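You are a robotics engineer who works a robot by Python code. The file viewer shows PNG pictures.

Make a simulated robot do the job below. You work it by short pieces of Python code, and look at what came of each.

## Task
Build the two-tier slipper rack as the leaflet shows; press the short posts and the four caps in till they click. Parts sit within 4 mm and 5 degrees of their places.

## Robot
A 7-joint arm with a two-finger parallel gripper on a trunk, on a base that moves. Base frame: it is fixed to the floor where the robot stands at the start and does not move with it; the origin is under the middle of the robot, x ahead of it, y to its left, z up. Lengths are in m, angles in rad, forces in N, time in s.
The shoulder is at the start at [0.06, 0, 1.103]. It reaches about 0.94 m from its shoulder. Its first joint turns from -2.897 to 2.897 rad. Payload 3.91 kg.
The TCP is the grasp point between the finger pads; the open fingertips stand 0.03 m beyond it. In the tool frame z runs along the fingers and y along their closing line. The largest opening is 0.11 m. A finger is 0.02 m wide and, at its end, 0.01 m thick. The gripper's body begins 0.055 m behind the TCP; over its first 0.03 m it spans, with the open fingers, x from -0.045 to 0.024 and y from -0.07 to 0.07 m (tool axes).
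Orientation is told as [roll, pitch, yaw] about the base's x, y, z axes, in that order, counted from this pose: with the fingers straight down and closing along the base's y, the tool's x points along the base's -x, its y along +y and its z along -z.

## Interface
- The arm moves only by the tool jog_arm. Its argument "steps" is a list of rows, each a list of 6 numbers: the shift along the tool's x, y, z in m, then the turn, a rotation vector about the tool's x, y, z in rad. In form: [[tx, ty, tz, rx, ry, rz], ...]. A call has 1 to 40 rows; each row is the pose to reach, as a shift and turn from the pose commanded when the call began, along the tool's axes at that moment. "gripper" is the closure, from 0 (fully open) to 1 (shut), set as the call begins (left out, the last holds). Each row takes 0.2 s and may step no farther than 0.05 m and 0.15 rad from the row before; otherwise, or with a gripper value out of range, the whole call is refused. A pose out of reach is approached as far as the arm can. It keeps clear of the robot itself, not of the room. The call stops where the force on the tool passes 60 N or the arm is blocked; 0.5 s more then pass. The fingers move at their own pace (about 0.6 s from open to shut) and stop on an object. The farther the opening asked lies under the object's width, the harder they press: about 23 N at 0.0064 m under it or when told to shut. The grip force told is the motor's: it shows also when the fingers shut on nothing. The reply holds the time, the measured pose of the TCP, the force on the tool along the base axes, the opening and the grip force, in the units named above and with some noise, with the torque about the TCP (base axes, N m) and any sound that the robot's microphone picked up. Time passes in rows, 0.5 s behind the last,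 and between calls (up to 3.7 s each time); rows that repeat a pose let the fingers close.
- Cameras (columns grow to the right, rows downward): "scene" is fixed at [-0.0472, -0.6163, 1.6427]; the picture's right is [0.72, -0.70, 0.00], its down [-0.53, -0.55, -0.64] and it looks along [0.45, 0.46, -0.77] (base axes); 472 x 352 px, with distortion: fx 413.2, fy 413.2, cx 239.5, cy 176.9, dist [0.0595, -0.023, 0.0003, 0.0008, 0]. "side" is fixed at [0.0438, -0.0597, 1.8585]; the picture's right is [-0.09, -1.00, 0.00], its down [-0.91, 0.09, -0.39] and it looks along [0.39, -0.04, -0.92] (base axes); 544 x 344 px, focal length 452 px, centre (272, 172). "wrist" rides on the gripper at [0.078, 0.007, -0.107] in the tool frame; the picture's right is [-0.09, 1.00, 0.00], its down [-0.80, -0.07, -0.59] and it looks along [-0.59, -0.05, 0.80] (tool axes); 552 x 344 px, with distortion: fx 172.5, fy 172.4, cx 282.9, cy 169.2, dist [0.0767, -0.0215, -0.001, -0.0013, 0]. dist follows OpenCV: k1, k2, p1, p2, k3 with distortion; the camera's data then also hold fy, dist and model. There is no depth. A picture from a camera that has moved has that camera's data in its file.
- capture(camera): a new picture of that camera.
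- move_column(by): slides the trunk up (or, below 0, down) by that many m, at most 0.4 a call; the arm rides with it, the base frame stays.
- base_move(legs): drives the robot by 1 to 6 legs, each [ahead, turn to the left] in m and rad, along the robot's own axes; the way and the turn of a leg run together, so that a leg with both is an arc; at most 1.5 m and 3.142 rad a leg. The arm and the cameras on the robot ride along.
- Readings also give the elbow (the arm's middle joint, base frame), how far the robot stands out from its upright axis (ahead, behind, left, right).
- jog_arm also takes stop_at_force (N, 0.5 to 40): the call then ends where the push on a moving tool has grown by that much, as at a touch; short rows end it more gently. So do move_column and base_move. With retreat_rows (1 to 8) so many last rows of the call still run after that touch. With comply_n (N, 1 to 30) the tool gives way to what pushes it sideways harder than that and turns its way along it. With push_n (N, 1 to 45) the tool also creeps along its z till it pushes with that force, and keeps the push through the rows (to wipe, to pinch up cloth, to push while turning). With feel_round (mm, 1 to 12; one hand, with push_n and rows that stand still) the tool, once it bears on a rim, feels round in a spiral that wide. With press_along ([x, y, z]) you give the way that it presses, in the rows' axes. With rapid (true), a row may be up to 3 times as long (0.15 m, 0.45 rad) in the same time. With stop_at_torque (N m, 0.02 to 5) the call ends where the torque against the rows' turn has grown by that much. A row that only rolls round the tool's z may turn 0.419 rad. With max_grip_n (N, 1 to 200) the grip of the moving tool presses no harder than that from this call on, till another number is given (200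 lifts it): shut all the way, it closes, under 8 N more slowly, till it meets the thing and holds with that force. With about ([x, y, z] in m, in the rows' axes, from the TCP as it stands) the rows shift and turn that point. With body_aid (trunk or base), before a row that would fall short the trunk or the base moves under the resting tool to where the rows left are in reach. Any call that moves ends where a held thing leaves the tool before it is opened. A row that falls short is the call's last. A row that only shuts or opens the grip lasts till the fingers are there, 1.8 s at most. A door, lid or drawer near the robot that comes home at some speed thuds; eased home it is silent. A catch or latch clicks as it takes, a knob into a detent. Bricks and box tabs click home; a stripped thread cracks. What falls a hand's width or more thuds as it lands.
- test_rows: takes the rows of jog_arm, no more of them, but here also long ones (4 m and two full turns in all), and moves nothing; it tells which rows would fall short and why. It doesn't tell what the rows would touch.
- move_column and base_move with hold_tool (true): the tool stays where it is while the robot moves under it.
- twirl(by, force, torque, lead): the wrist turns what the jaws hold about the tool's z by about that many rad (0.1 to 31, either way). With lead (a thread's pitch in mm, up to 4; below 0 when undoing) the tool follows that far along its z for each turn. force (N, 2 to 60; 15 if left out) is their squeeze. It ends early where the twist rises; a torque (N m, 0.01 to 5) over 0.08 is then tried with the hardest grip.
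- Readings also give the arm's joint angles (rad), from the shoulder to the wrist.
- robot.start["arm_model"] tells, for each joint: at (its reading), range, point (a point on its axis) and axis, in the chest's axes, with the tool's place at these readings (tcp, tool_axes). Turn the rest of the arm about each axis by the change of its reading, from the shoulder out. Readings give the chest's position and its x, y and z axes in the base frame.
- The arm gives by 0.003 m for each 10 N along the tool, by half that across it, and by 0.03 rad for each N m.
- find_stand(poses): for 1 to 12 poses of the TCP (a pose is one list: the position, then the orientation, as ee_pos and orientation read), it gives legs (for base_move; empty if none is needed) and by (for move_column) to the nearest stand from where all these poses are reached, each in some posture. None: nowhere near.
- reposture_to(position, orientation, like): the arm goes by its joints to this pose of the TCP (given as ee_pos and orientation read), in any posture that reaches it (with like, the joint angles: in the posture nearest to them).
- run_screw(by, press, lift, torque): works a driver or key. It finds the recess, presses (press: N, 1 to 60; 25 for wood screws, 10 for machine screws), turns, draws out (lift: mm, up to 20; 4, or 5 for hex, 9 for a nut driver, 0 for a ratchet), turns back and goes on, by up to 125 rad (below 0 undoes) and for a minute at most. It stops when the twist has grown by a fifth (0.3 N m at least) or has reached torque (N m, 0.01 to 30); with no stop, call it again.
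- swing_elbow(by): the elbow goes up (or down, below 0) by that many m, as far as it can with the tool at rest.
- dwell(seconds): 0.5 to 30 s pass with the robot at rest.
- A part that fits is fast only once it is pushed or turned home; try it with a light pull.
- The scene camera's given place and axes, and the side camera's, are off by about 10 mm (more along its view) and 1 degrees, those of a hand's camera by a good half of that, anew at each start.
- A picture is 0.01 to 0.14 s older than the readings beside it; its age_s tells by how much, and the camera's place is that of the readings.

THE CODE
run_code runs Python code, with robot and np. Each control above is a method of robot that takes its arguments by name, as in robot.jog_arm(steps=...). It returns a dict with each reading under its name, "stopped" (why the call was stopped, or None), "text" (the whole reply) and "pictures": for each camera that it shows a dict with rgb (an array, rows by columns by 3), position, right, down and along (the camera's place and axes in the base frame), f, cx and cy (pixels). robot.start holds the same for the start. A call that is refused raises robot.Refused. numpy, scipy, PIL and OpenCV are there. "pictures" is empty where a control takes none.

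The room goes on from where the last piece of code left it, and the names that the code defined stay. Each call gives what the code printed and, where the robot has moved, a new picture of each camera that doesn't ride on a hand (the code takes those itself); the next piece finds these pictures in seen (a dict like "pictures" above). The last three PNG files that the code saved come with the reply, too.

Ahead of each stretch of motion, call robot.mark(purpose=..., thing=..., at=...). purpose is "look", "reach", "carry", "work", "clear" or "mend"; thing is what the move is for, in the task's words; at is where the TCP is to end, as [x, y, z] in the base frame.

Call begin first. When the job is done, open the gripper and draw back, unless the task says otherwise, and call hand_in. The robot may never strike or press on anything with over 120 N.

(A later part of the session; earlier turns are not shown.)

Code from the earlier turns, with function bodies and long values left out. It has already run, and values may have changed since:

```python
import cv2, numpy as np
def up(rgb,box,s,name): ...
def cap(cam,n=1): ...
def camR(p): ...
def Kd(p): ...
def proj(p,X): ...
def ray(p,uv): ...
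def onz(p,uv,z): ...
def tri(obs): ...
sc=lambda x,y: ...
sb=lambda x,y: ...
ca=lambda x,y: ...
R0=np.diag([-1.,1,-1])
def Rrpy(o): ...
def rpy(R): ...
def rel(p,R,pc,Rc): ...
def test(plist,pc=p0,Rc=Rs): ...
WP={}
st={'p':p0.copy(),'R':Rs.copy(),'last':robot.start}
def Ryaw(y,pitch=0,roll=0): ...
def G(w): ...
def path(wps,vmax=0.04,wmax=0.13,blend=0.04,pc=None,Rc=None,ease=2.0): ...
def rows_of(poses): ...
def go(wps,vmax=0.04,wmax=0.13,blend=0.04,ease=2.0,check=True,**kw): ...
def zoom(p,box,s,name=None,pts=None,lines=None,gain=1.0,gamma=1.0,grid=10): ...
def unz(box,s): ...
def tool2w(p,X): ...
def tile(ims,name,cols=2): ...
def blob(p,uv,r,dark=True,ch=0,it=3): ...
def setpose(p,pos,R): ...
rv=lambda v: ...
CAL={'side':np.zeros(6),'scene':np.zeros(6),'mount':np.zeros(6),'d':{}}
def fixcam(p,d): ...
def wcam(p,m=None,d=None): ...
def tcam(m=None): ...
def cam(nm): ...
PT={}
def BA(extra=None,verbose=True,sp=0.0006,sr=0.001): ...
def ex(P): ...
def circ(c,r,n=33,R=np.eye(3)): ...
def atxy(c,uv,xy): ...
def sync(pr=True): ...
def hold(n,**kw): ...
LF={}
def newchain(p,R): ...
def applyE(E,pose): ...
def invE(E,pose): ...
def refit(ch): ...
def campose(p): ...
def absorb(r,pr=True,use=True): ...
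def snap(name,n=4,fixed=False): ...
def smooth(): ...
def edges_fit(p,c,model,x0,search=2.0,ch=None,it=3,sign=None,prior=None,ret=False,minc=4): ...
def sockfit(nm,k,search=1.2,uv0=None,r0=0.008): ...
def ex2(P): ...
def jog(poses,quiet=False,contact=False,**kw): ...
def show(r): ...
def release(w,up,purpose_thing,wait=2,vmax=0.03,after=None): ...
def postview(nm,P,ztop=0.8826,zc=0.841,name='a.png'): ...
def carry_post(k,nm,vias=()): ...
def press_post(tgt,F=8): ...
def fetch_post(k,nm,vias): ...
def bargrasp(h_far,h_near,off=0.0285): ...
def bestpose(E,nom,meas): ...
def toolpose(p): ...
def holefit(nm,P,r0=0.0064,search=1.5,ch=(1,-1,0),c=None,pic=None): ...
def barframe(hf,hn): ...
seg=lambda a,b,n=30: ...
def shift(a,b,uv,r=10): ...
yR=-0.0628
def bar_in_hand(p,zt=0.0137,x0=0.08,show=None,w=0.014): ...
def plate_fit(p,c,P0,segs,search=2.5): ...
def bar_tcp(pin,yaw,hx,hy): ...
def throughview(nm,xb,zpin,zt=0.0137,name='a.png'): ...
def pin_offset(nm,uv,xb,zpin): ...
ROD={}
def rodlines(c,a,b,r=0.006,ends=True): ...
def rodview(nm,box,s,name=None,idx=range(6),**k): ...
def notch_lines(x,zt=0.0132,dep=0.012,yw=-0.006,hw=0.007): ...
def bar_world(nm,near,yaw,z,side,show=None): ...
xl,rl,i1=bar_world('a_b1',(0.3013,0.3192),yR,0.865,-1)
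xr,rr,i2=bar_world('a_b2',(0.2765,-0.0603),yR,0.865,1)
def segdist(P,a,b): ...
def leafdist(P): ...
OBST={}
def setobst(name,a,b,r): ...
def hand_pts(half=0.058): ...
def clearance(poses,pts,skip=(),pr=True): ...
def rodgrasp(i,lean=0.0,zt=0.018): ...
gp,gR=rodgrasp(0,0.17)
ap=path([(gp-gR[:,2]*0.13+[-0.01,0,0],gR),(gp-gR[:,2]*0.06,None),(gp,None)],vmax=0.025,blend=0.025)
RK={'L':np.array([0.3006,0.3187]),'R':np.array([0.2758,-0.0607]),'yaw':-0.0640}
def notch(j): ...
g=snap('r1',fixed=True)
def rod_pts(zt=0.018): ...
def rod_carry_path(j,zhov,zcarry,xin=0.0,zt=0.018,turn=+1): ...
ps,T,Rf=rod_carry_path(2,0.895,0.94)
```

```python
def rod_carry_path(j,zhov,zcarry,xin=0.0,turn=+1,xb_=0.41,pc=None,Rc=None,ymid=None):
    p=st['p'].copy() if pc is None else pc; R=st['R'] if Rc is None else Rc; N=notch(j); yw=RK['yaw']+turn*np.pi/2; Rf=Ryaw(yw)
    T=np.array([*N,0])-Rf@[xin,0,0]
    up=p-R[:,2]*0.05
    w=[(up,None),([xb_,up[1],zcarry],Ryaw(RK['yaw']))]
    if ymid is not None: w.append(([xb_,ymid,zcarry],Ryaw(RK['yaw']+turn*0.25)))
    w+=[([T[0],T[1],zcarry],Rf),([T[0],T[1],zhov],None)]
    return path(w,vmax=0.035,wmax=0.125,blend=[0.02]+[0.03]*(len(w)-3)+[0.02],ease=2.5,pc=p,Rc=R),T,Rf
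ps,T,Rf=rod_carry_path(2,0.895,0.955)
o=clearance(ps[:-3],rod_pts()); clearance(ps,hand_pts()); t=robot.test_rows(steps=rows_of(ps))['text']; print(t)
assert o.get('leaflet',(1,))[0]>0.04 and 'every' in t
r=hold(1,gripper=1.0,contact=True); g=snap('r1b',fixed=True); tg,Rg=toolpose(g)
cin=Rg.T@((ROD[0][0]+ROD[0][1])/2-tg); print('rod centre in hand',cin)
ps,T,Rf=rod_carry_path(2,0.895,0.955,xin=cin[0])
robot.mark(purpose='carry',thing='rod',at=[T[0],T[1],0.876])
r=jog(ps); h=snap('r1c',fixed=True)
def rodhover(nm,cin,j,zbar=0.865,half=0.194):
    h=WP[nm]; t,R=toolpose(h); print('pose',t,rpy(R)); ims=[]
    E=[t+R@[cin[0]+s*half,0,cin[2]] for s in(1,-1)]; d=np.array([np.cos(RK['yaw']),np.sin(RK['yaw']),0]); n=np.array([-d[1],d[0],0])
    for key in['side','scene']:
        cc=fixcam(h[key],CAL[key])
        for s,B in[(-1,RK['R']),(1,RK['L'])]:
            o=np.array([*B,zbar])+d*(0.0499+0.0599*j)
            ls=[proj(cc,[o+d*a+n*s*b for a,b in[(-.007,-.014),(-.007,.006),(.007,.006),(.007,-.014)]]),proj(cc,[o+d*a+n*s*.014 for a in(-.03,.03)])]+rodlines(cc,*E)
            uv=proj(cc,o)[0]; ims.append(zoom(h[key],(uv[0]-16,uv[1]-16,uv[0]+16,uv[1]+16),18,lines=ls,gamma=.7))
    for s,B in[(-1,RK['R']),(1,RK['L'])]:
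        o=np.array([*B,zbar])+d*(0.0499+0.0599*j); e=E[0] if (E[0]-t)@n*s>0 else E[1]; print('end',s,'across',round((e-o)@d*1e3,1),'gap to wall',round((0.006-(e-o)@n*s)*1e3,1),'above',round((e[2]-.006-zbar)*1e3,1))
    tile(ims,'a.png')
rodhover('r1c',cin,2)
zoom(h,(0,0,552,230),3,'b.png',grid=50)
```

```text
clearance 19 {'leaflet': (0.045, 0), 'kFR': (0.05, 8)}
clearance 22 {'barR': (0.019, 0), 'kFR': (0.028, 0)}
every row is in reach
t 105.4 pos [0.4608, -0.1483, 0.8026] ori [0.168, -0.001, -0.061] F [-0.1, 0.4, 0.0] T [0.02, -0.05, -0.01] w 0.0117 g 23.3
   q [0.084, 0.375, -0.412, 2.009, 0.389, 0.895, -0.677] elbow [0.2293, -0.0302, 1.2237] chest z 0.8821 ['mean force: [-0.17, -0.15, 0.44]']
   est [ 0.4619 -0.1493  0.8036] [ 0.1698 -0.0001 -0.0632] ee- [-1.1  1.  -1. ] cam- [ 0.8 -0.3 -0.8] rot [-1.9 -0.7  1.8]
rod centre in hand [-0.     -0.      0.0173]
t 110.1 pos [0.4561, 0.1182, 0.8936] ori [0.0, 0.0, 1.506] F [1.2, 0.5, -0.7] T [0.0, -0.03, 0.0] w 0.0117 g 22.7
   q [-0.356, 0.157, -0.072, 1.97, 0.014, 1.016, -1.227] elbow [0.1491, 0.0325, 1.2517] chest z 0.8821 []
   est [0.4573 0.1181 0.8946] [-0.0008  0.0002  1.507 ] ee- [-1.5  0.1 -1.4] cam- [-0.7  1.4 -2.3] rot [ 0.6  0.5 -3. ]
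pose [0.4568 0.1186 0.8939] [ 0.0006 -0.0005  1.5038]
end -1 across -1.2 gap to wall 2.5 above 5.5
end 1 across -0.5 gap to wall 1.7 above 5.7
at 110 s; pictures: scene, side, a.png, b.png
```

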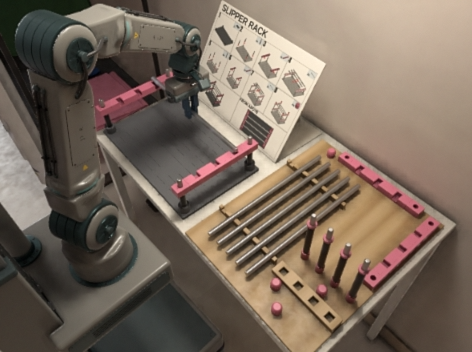

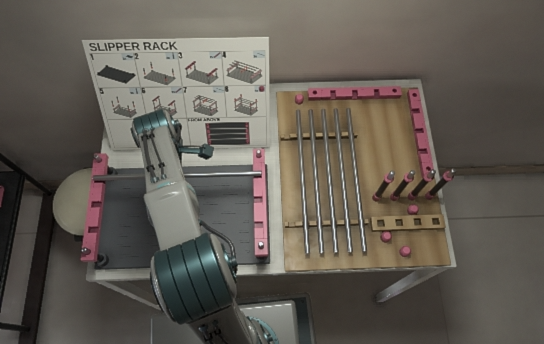

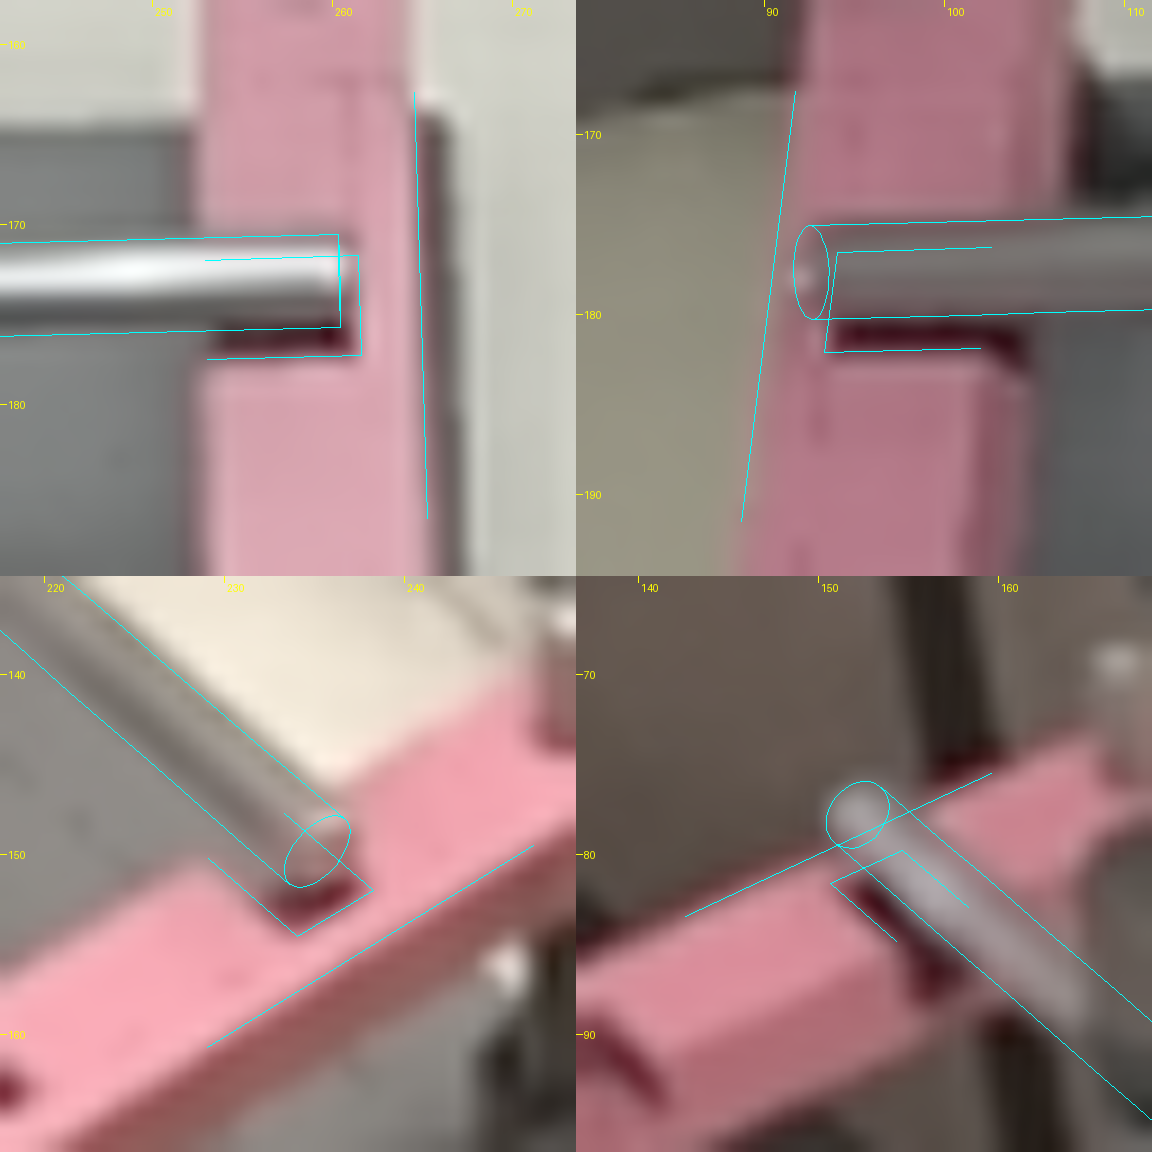

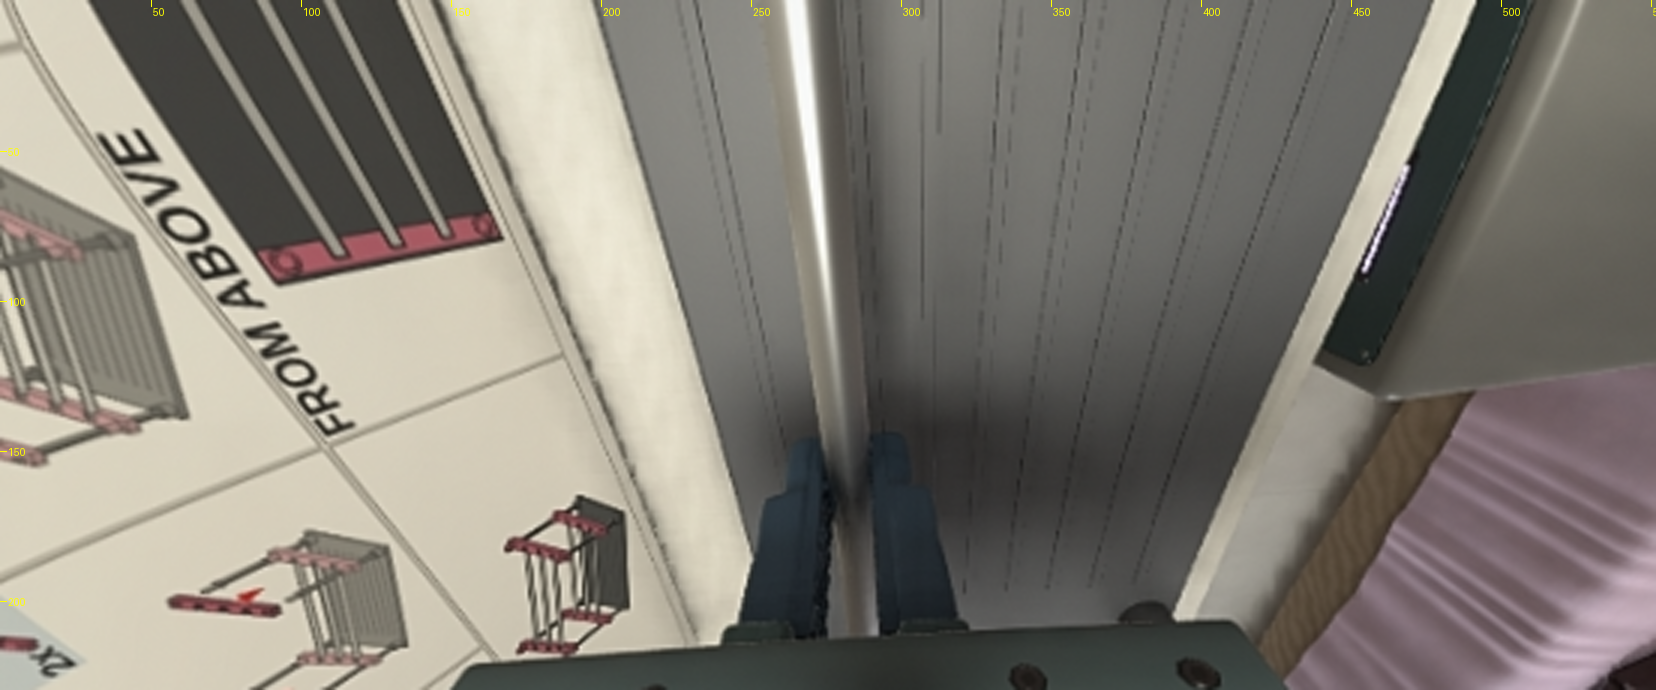

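```python
def rod_down(dxy,z0,z1,dyaw=0.0,F=2.5):
    T2=st['p'][:2]+dxy; R_=rv([0,0,dyaw])@st['R']
    ps=[(np.array([*T2,z]),R_) for z in np.arange(z0,z1-1e-6,-0.004)]
    return jog(ps,stop_at_force=F)
r=rod_down([0.0007,0],0.892,0.870,0.001)
h=snap('r1d',fixed=True); rodhover('r1d',cin,2)
```

```text
t 112.1 pos [0.4573, 0.1188, 0.875] ori [0.0, -0.002, 1.506] F [0.3, 0.0, 0.6] T [0.12, -0.03, 0.03] w 0.0117 g 23.0
   q [-0.351, 0.182, -0.07, 1.997, 0.017, 0.963, -1.232] elbow [0.1603, 0.0333, 1.2506] chest z 0.8821 ["stopped in row 6: the force on the tool changed by as much as was asked; the commanded pose now lies on the row's line, as far along as the tool got"]
   est [0.458  0.1181 0.875 ] [-0.0008  0.0002  1.508 ] ee- [-0.7  0.7  0. ] cam- [-0.4  1.8 -0. ] rot [ 1.8  0.7 -2.4]
pose [0.4577 0.1189 0.875 ] [-0.0001 -0.0017  1.5056]
end -1 across 0.1 gap to wall 2.9 above -13.7
end 1 across 0.1 gap to wall 1.3 above -13.0
at 112 s; pictures: scene, side, a.png
```

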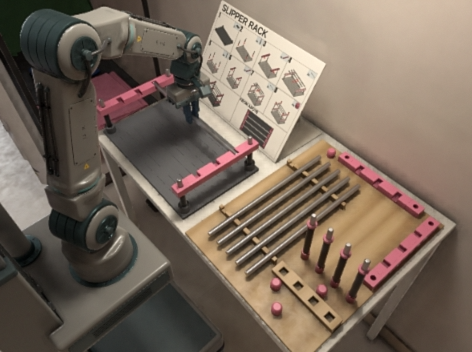

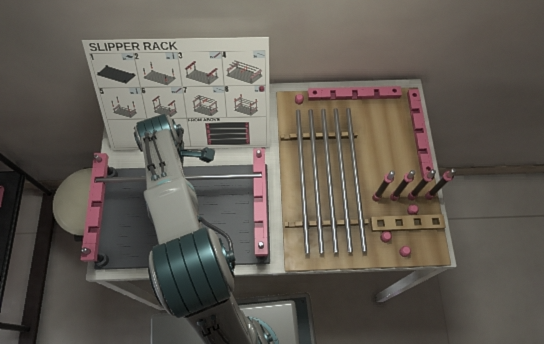

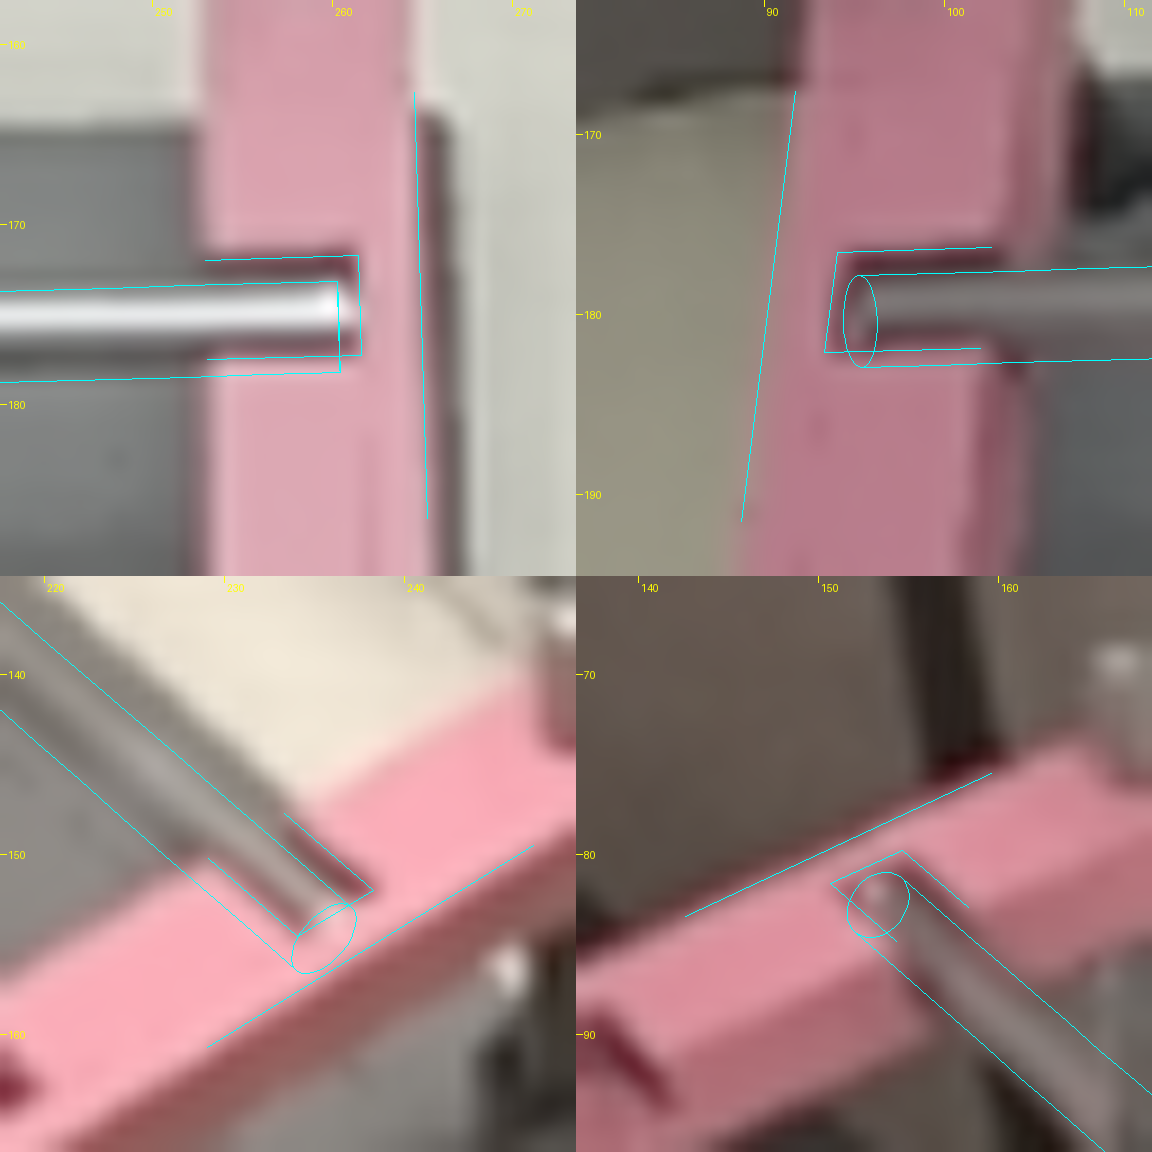

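```python
def fetch_rod(i,nm,zup,thing='rod',via=None):
    p=st['p'].copy(); robot.mark(purpose='clear',thing=thing,at=list(p+[0,0,0.035]))
    gp,gR=rodgrasp(i)
    full=path([([p[0],p[1],zup],None)]+(via or [])+[([gp[0],gp[1],zup],gR),(gp,None)],vmax=0.036,wmax=0.135,blend=0.03,ease=2.5)
    clearance(full[3:],hand_pts()); t=robot.test_rows(steps=rows_of(full))['text']; assert 'every' in t,t
    release(0.025,0.035,thing); snap('a_'+nm,fixed=True)
    robot.mark(purpose='reach',thing='rod',at=list(gp))
    ps=path([([p[0],p[1],zup],None)]+(via or [])+[([gp[0],gp[1],zup],gR),(gp,None)],vmax=0.036,wmax=0.135,blend=0.03,ease=2.5)
    r=jog(ps); g=snap(nm,fixed=True); print('at rod',toolpose(g)[0]-gp,rpy(toolpose(g)[1])-rpy(gR))
    c=cam(nm); a,b=ROD[i]; m_=(a+b)/2; d=(b-a)/np.linalg.norm(b-a)
    zoom(g,(170,0,400,220),5,'a.png',lines=rodlines(c,m_-d*0.1,m_+d*0.08,ends=False))
fetch_rod(1,'r2',0.945)
```

```text
clearance 17 {'kFR': (0.032, 6), 'barR': (0.033, 16)}
t 114.1 pos [0.4572, 0.1184, 0.9105] ori [0.0, -0.002, 1.506] F [0.5, 0.7, 0.5] T [-0.01, 0.0, -0.03] w 0.0249 g 0.0
   q [-0.349, 0.14, -0.066, 1.941, 0.012, 1.061, -1.227] elbow [0.1464, 0.0253, 1.2516] chest z 0.8821 []
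   est [0.458  0.1181 0.91  ] [-0.0009 -0.0001  1.508 ] ee- [-0.8  0.3  0.5] cam- [-0.3  0.8  1.5] rot [ 2.2  0.1 -3.5]
t 118.3 pos [0.4597, -0.1803, 0.804] ori [0.002, 0.005, -0.067] F [0.4, -1.2, -0.4] T [-0.01, -0.02, 0.01] w 0.0249 g 0.0
   q [0.091, 0.365, -0.4, 2.005, 0.194, 0.812, -0.536] elbow [0.224, -0.0299, 1.2264] chest z 0.8821 []
   est [ 0.46   -0.1805  0.804 ] [ 0.0001  0.0004 -0.0637] ee- [-0.3  0.2  0. ] cam- [-0.1 -1.   1.6] rot [ 3.5  4.2 -2.5]
at rod [-0.0005  0.0001  0.0004] [ 0.0032  0.0044 -0.0025]
at 118 s; pictures: scene, side, a.png
```

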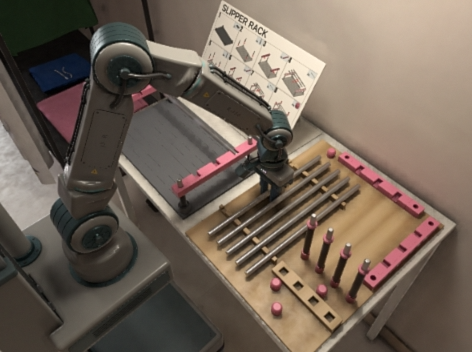

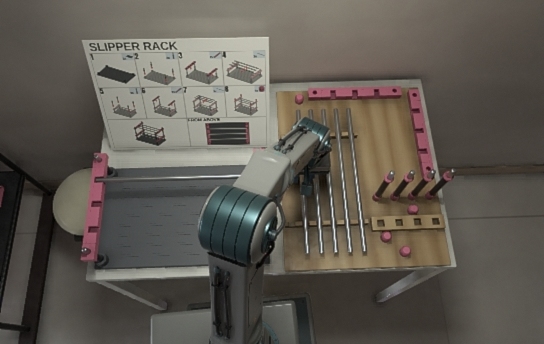

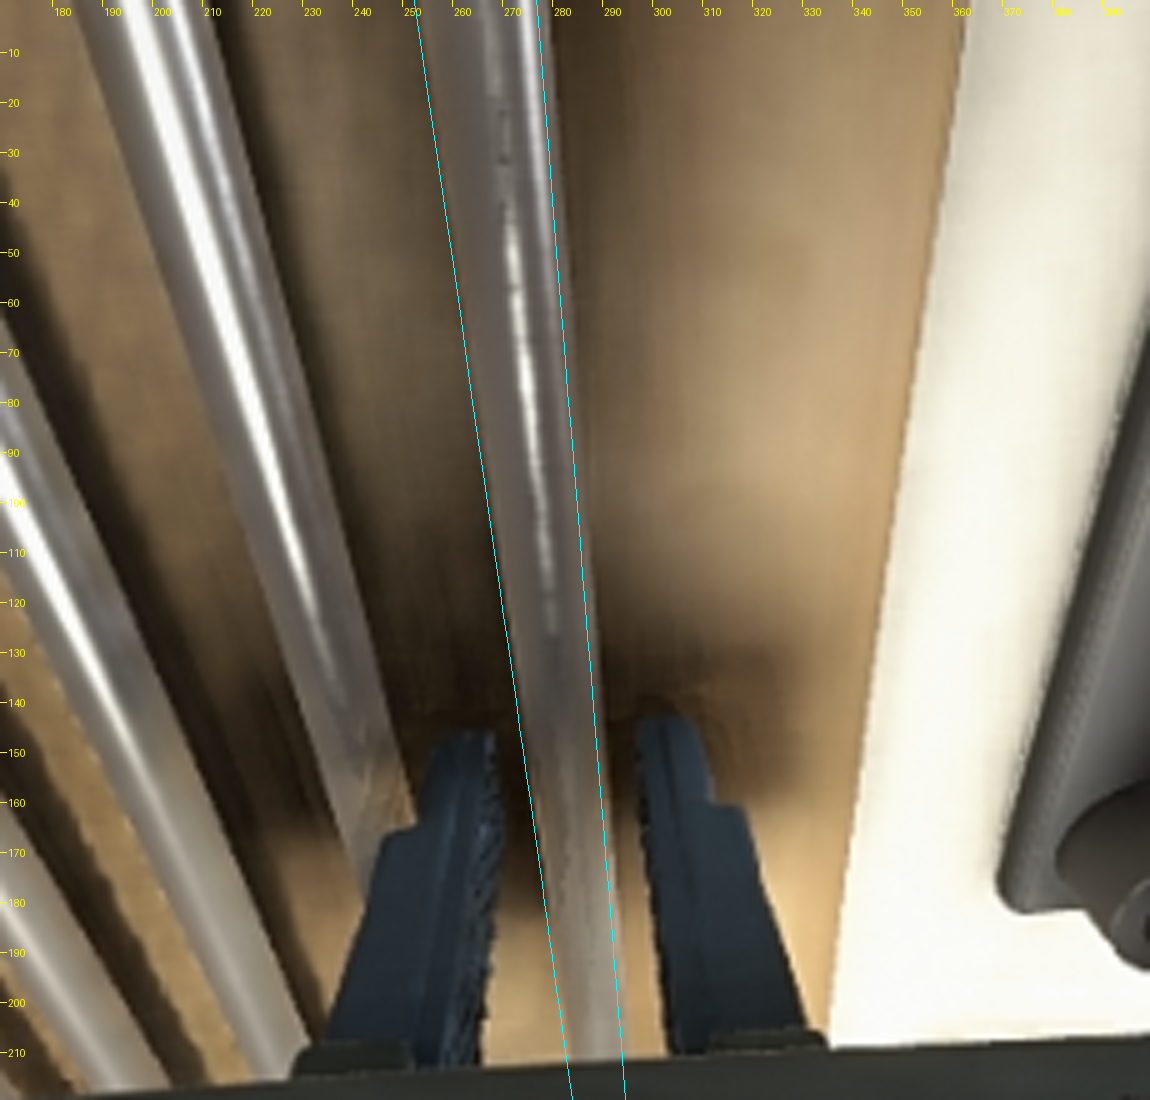

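```python
def take_rod(i,j,nm,dy,zhov,zcarry,zbar,bias=0.0007,**kw):
    r=jog([(st['p']+[0,dy,0],st['R'])]*(1 if abs(dy)<1e-9 else 3),gripper=1.0,contact=True); g=snap(nm+'b'); tg,Rg=toolpose(g)
    assert 0.0095<r['width']<0.014
    cin=Rg.T@((ROD[i][0]+ROD[i][1])/2-tg)+[bias,0,0]; print('rod centre in hand',cin)
    ps,T,Rf=rod_carry_path(j,zhov,zcarry,xin=cin[0],**kw)
    o=clearance(ps[:-3],rod_pts()); o2=clearance(ps,hand_pts()); t=robot.test_rows(steps=rows_of(ps))['text']
    assert 'every' in t,t
    assert min([v[0] for v in o.values()]+[1])>0.018
    robot.mark(purpose='carry',thing='rod',at=[T[0],T[1],zbar+0.011])
    r=jog(ps); snap(nm+'c',fixed=True); rodhover(nm+'c',cin,j,zbar,half=0.1945); return cin
cin=take_rod(1,1,'r2',0.0008,0.895,0.955,0.865)
```

```text
t 119.3 pos [0.4598, -0.1804, 0.8043] ori [0.002, 0.004, -0.067] F [-0.4, -0.7, 1.1] T [0.0, -0.08, -0.02] w 0.0118 g 23.1
   q [0.089, 0.367, -0.4, 2.004, 0.194, 0.813, -0.534] elbow [0.224, -0.0299, 1.2264] chest z 0.8821 ['mean force: [-0.29, 0.18, 0.26]']
   est [ 0.46   -0.1797  0.804 ] [ 0.0001  0.0004 -0.0637] ee- [-0.2 -0.7  0.3] cam- [ 0.3 -0.9 -0.4] rot [ 2.6  3.9 -3.3]
rod centre in hand [ 0.0002 -0.0006  0.018 ]
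clearance 19 {'kFR': (0.051, 8), 'leaflet': (0.057, 7)}
clearance 22 {'barR': (0.034, 0), 'kFR': (0.047, 1)}
t 124.1 pos [0.3984, 0.1229, 0.8959] ori [0.003, 0.004, 1.504] F [0.6, 0.3, -1.1] T [-0.02, -0.01, 0.03] w 0.0117 g 22.5
   q [-0.368, 0.024, -0.019, 2.129, -0.002, 0.991, -1.152] elbow [0.1021, 0.0133, 1.2643] chest z 0.8821 []
   est [0.398  0.1223 0.8949] [0.0003 0.0001 1.5061] ee- [0.6 0.7 0.9] cam- [ 1.3 -0.  -1. ] rot [-3.4  2.  -4.1]
pose [0.3982 0.1221 0.8949] [0.0017 0.0035 1.5027]
end -1 across -0.2 gap to wall 1.5 above 6.6
end 1 across 0.9 gap to wall 1.7 above 5.3
at 124 s; pictures: scene, side, a.png
```

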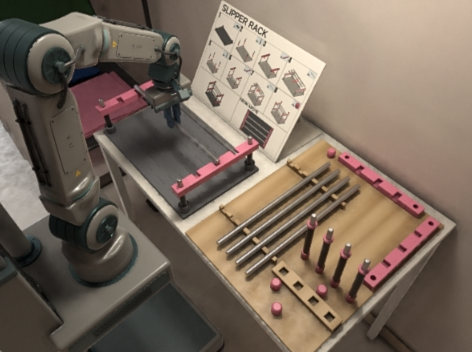

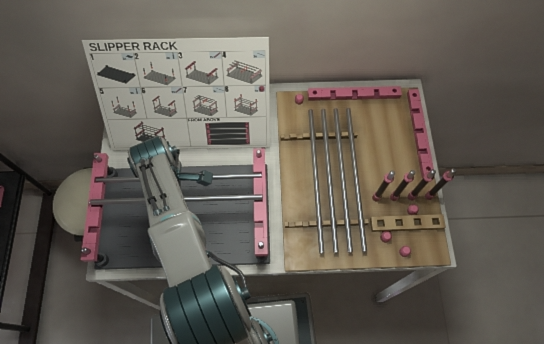

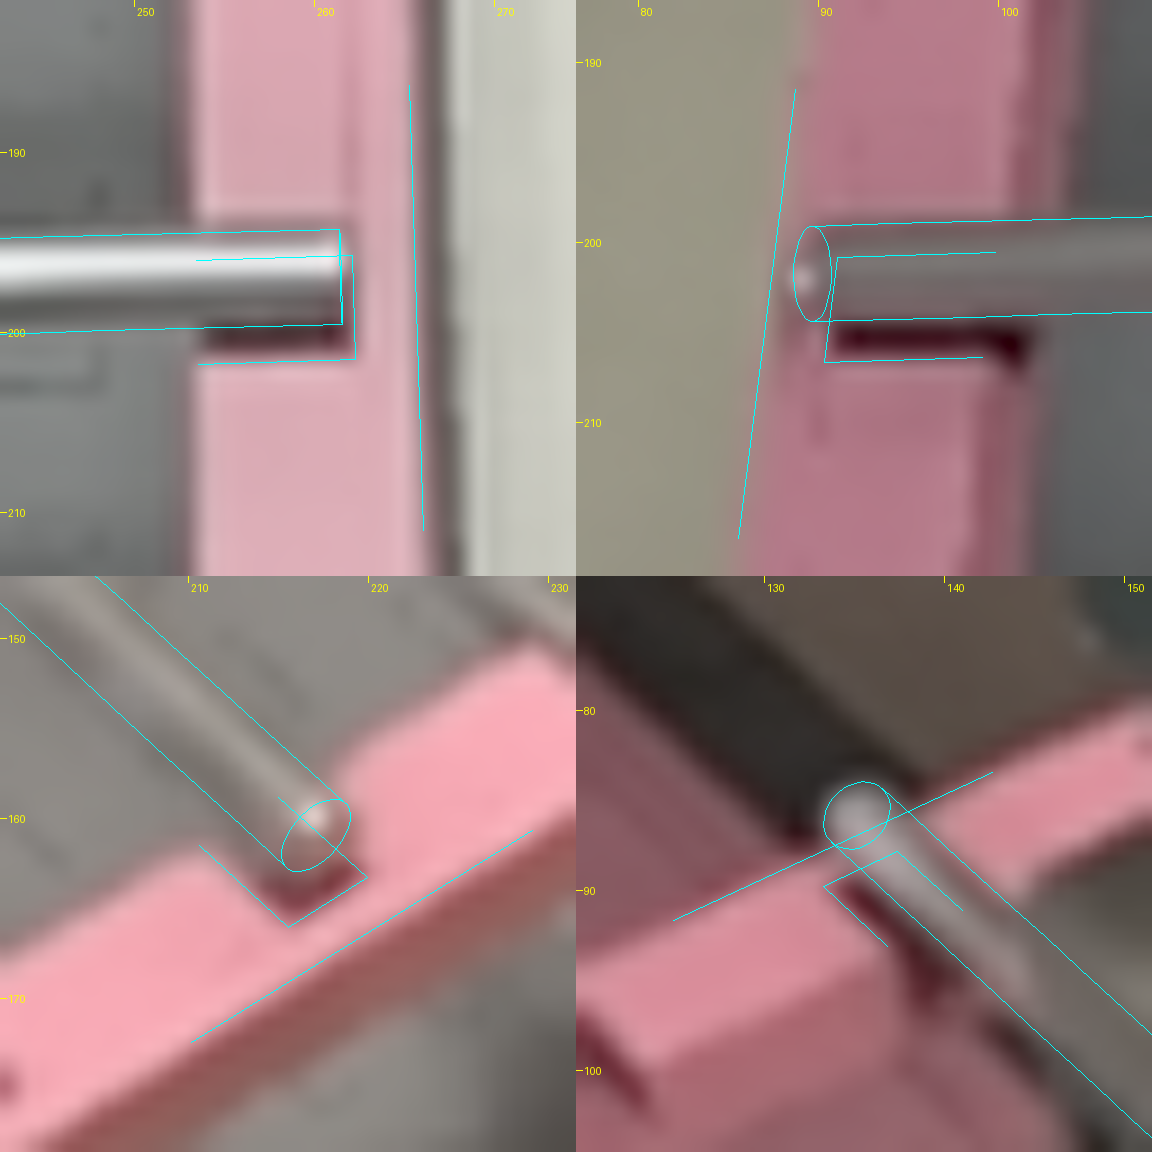

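```python
r=rod_down([-0.0003,0.0002],0.892,0.870,0.002)
h=snap('r2d',fixed=True); rodhover('r2d',cin,1,half=.1945)
import shutil; shutil.copy('a.png','b.png')
if st['p'][2]<0.8785 and abs(r['wrist_torque'][0])<0.3: fetch_rod(2,'r3',0.945)
```

```text
t 126.0 pos [0.3972, 0.1218, 0.8759] ori [0.002, 0.005, 1.509] F [-0.5, 0.3, 0.0] T [0.01, -0.01, -0.04] w 0.0117 g 22.9
   q [-0.367, 0.049, -0.017, 2.161, -0.002, 0.935, -1.159] elbow [0.1149, 0.0165, 1.2584] chest z 0.8821 ["stopped in row 6: the force on the tool changed by as much as was asked; the commanded pose now lies on the row's line, as far along as the tool got"]
   est [0.3977 0.1225 0.8767] [0.0003 0.0001 1.5081] ee- [-0.5 -0.7 -0.8] cam- [0.2 0.2 0.8] rot [-4.3  2.   0.8]
pose [0.3974 0.122  0.8767] [0.0021 0.0046 1.509 ]
end -1 across 0.2 gap to wall 1.3 above -11.3
end 1 across -1.1 gap to wall 1.9 above -13.1
clearance 17 {'barR': (0.043, 5), 'kFR': (0.051, 6)}
t 127.5 pos [0.3973, 0.1207, 0.9121] ori [0.002, 0.005, 1.509] F [-0.3, -0.5, 0.0] T [-0.03, 0.04, -0.03] w 0.0251 g 0.0
   q [-0.365, 0.002, -0.016, 2.101, -0.003, 1.042, -1.159] elbow [0.0948, 0.0129, 1.2652] chest z 0.8821 []
   est [0.3976 0.1224 0.9118] [0.0007 0.0006 1.5079] ee- [-0.4 -1.8  0.4] cam- [0.3 0.  0.3] rot [-4.6  1.7  1.4]
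t 131.7 pos [0.4571, -0.2138, 0.8034] ori [-0.003, -0.002, -0.066] F [0.1, -0.2, 0.6] T [0.0, 0.02, -0.01] w 0.0251 g 0.0
   q [0.166, 0.391, -0.396, 1.967, 0.202, 0.82, -0.609] elbow [0.2304, -0.0459, 1.2218] chest z 0.8821 []
   est [ 0.4577 -0.2146  0.804 ] [-0.0003 -0.0001 -0.0644] ee- [-0.8  0.7 -0.6] cam- [-0.4 -1.3  1.2] rot [-2.  -2.6 -1.9]
at rod [-0.0001 -0.0004  0.0002] [-0.0018 -0.0027 -0.0019]
at 132 s; pictures: scene, side, b.png, a.png
```

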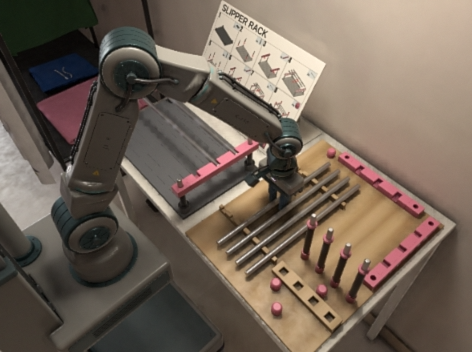

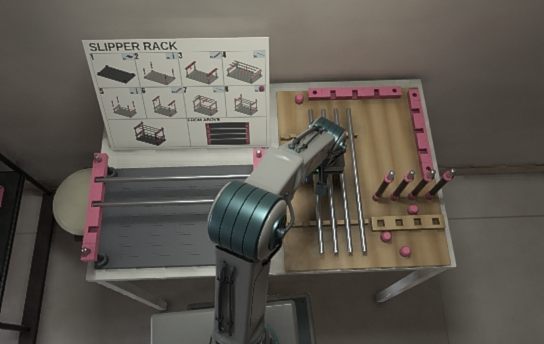

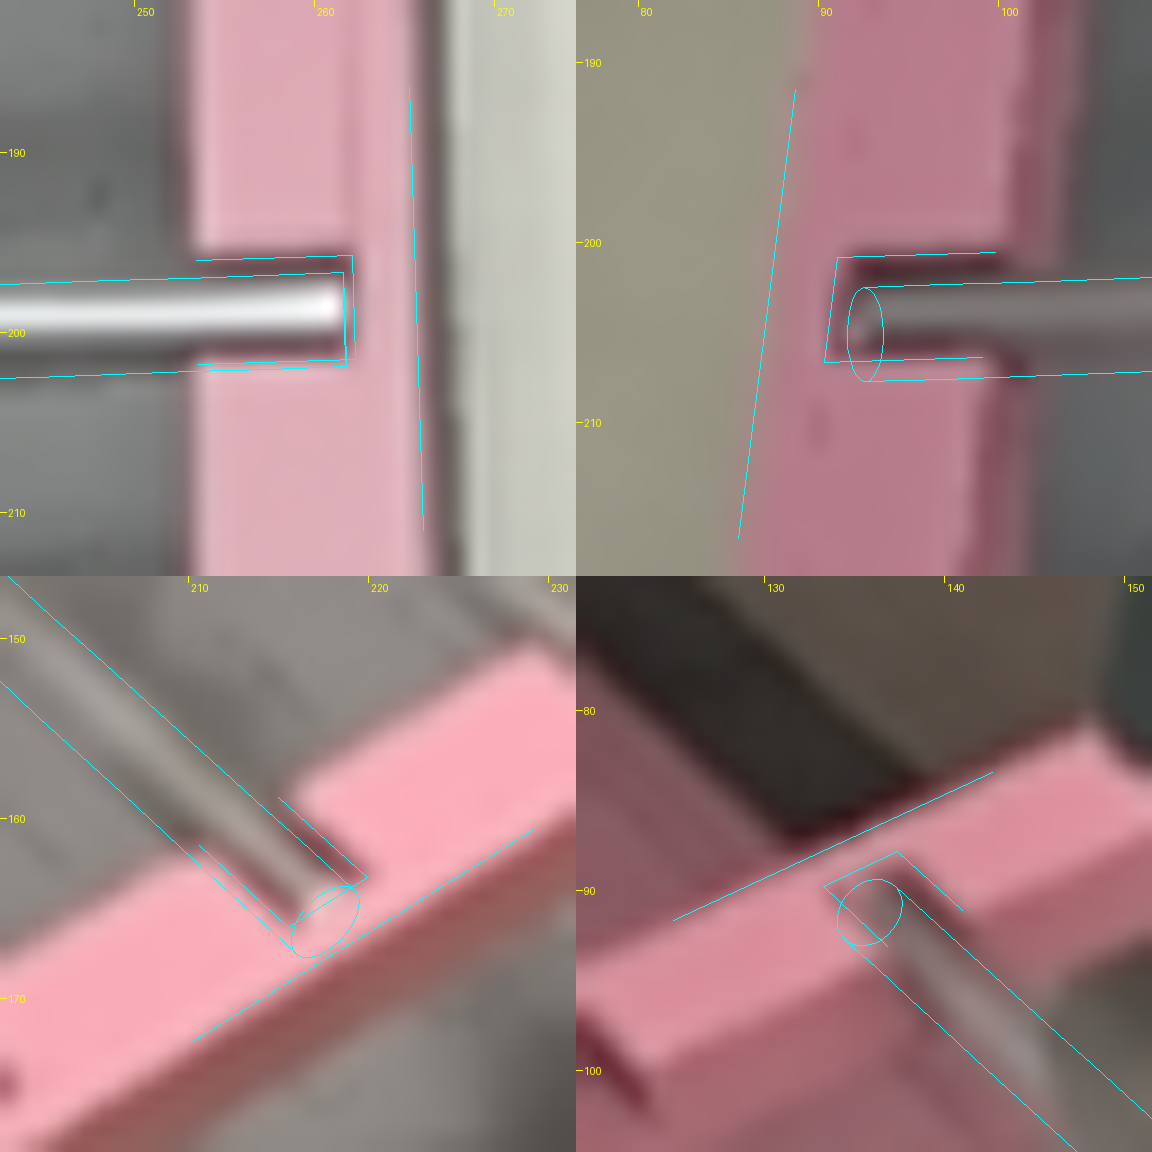

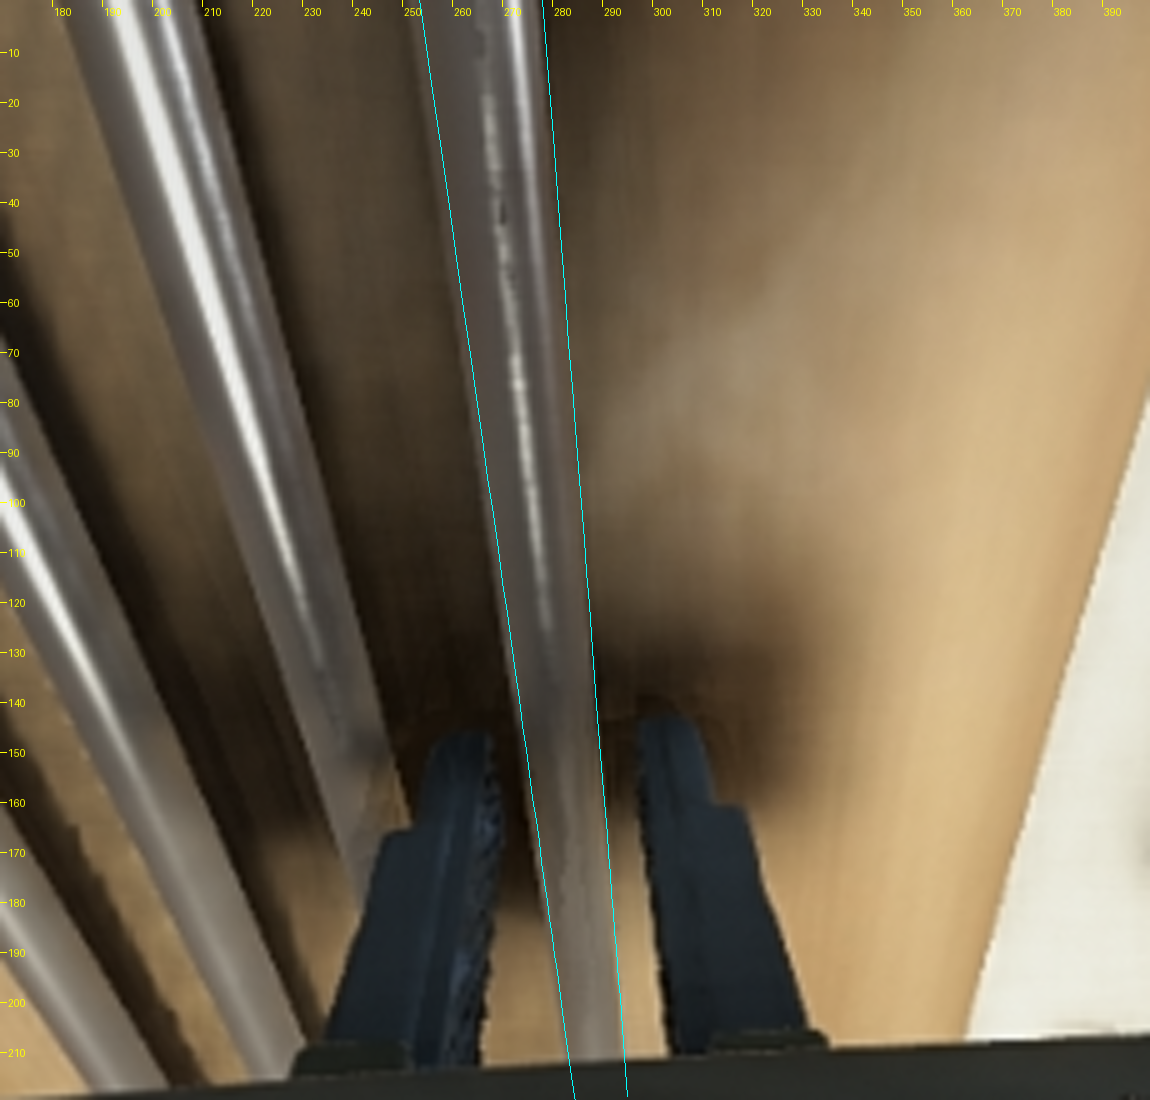

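```python
cin=take_rod(2,0,'r3',0.0,0.895,0.955,0.865)
```

```text
t 132.2 pos [0.457, -0.2141, 0.8031] ori [-0.003, -0.002, -0.064] F [-0.3, -0.6, -0.5] T [-0.04, -0.01, -0.01] w 0.0118 g 23.2
   q [0.168, 0.391, -0.396, 1.967, 0.202, 0.819, -0.609] elbow [0.2304, -0.0459, 1.2218] chest z 0.8821 ['mean force: [-0.25, 0.24, 0.22]']
   est [ 0.4577 -0.2146  0.804 ] [-0.0003 -0.0001 -0.0644] ee- [-0.7  0.5 -0.9] cam- [-0.3 -1.5  0.9] rot [-1.7 -2.5 -0.3]
rod centre in hand [0.0006 0.0006 0.018 ]
clearance 19 {'kFR': (0.052, 9), 'kNR': (0.056, 15)}
clearance 22 {'barR': (0.053, 10)}
t 137.1 pos [0.3383, 0.1264, 0.8951] ori [0.001, -0.003, 1.512] F [0.4, -0.6, -0.5] T [0.01, 0.02, 0.01] w 0.0117 g 23.1
   q [-0.374, -0.115, 0.049, 2.278, 0.01, 0.979, -1.096] elbow [0.0537, -0.002, 1.2646] chest z 0.8821 []
   est [0.338  0.1267 0.8951] [ 0.0005 -0.0002  1.507 ] ee- [ 0.3 -0.   0.1] cam- [-0.1  0.9  0.1] rot [3.5 1.1 4.6]
pose [0.338  0.1271 0.8951] [ 0.0013 -0.0034  1.5114]
end -1 across 1.0 gap to wall 2.3 above 5.4
end 1 across -1.3 gap to wall 0.9 above 6.8
at 137 s; pictures: scene, side, a.png
```

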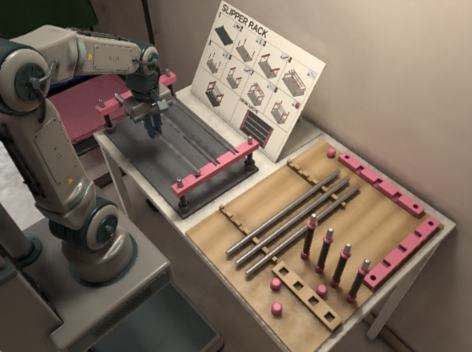

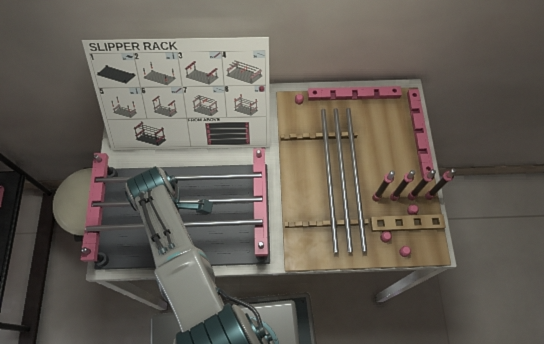

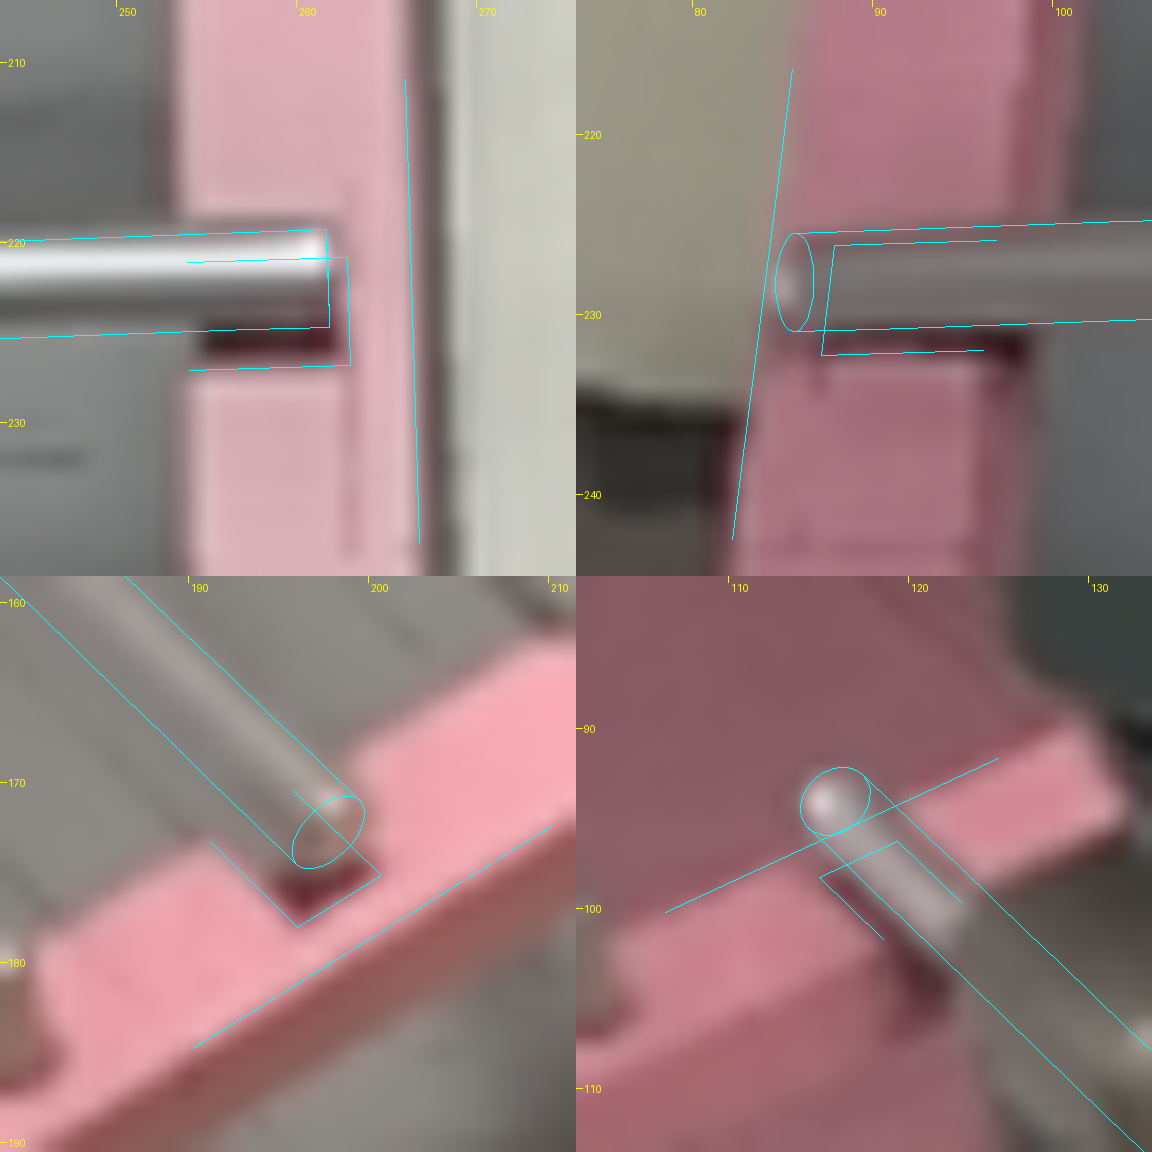

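```python
r=rod_down([0.0,-0.0006],0.892,0.870,-0.005)
h=snap('r3d',fixed=True); rodhover('r3d',cin,0,half=.1945)
```

```text
t 139.0 pos [0.3385, 0.1264, 0.8749] ori [0.002, -0.006, 1.502] F [0.5, 0.5, 0.4] T [0.04, 0.02, 0.0] w 0.0117 g 23.2
   q [-0.372, -0.089, 0.049, 2.314, 0.01, 0.916, -1.089] elbow [0.061, 0.0048, 1.2636] chest z 0.8821 ["stopped in row 6: the force on the tool changed by as much as was asked; the commanded pose now lies on the row's line, as far along as the tool got"]
   est [0.338  0.1261 0.8753] [ 0.0005 -0.0002  1.502 ] ee- [ 0.5  0.3 -0.4] cam- [-0.1  0.2  0.4] rot [4.1 1.6 0.6]
pose [0.3379 0.1266 0.8753] [ 0.0025 -0.0042  1.5026]
end -1 across -0.7 gap to wall 1.9 above -14.5
end 1 across 0.4 gap to wall 1.3 above -12.9
at 139 s; pictures: scene, side, a.png
```

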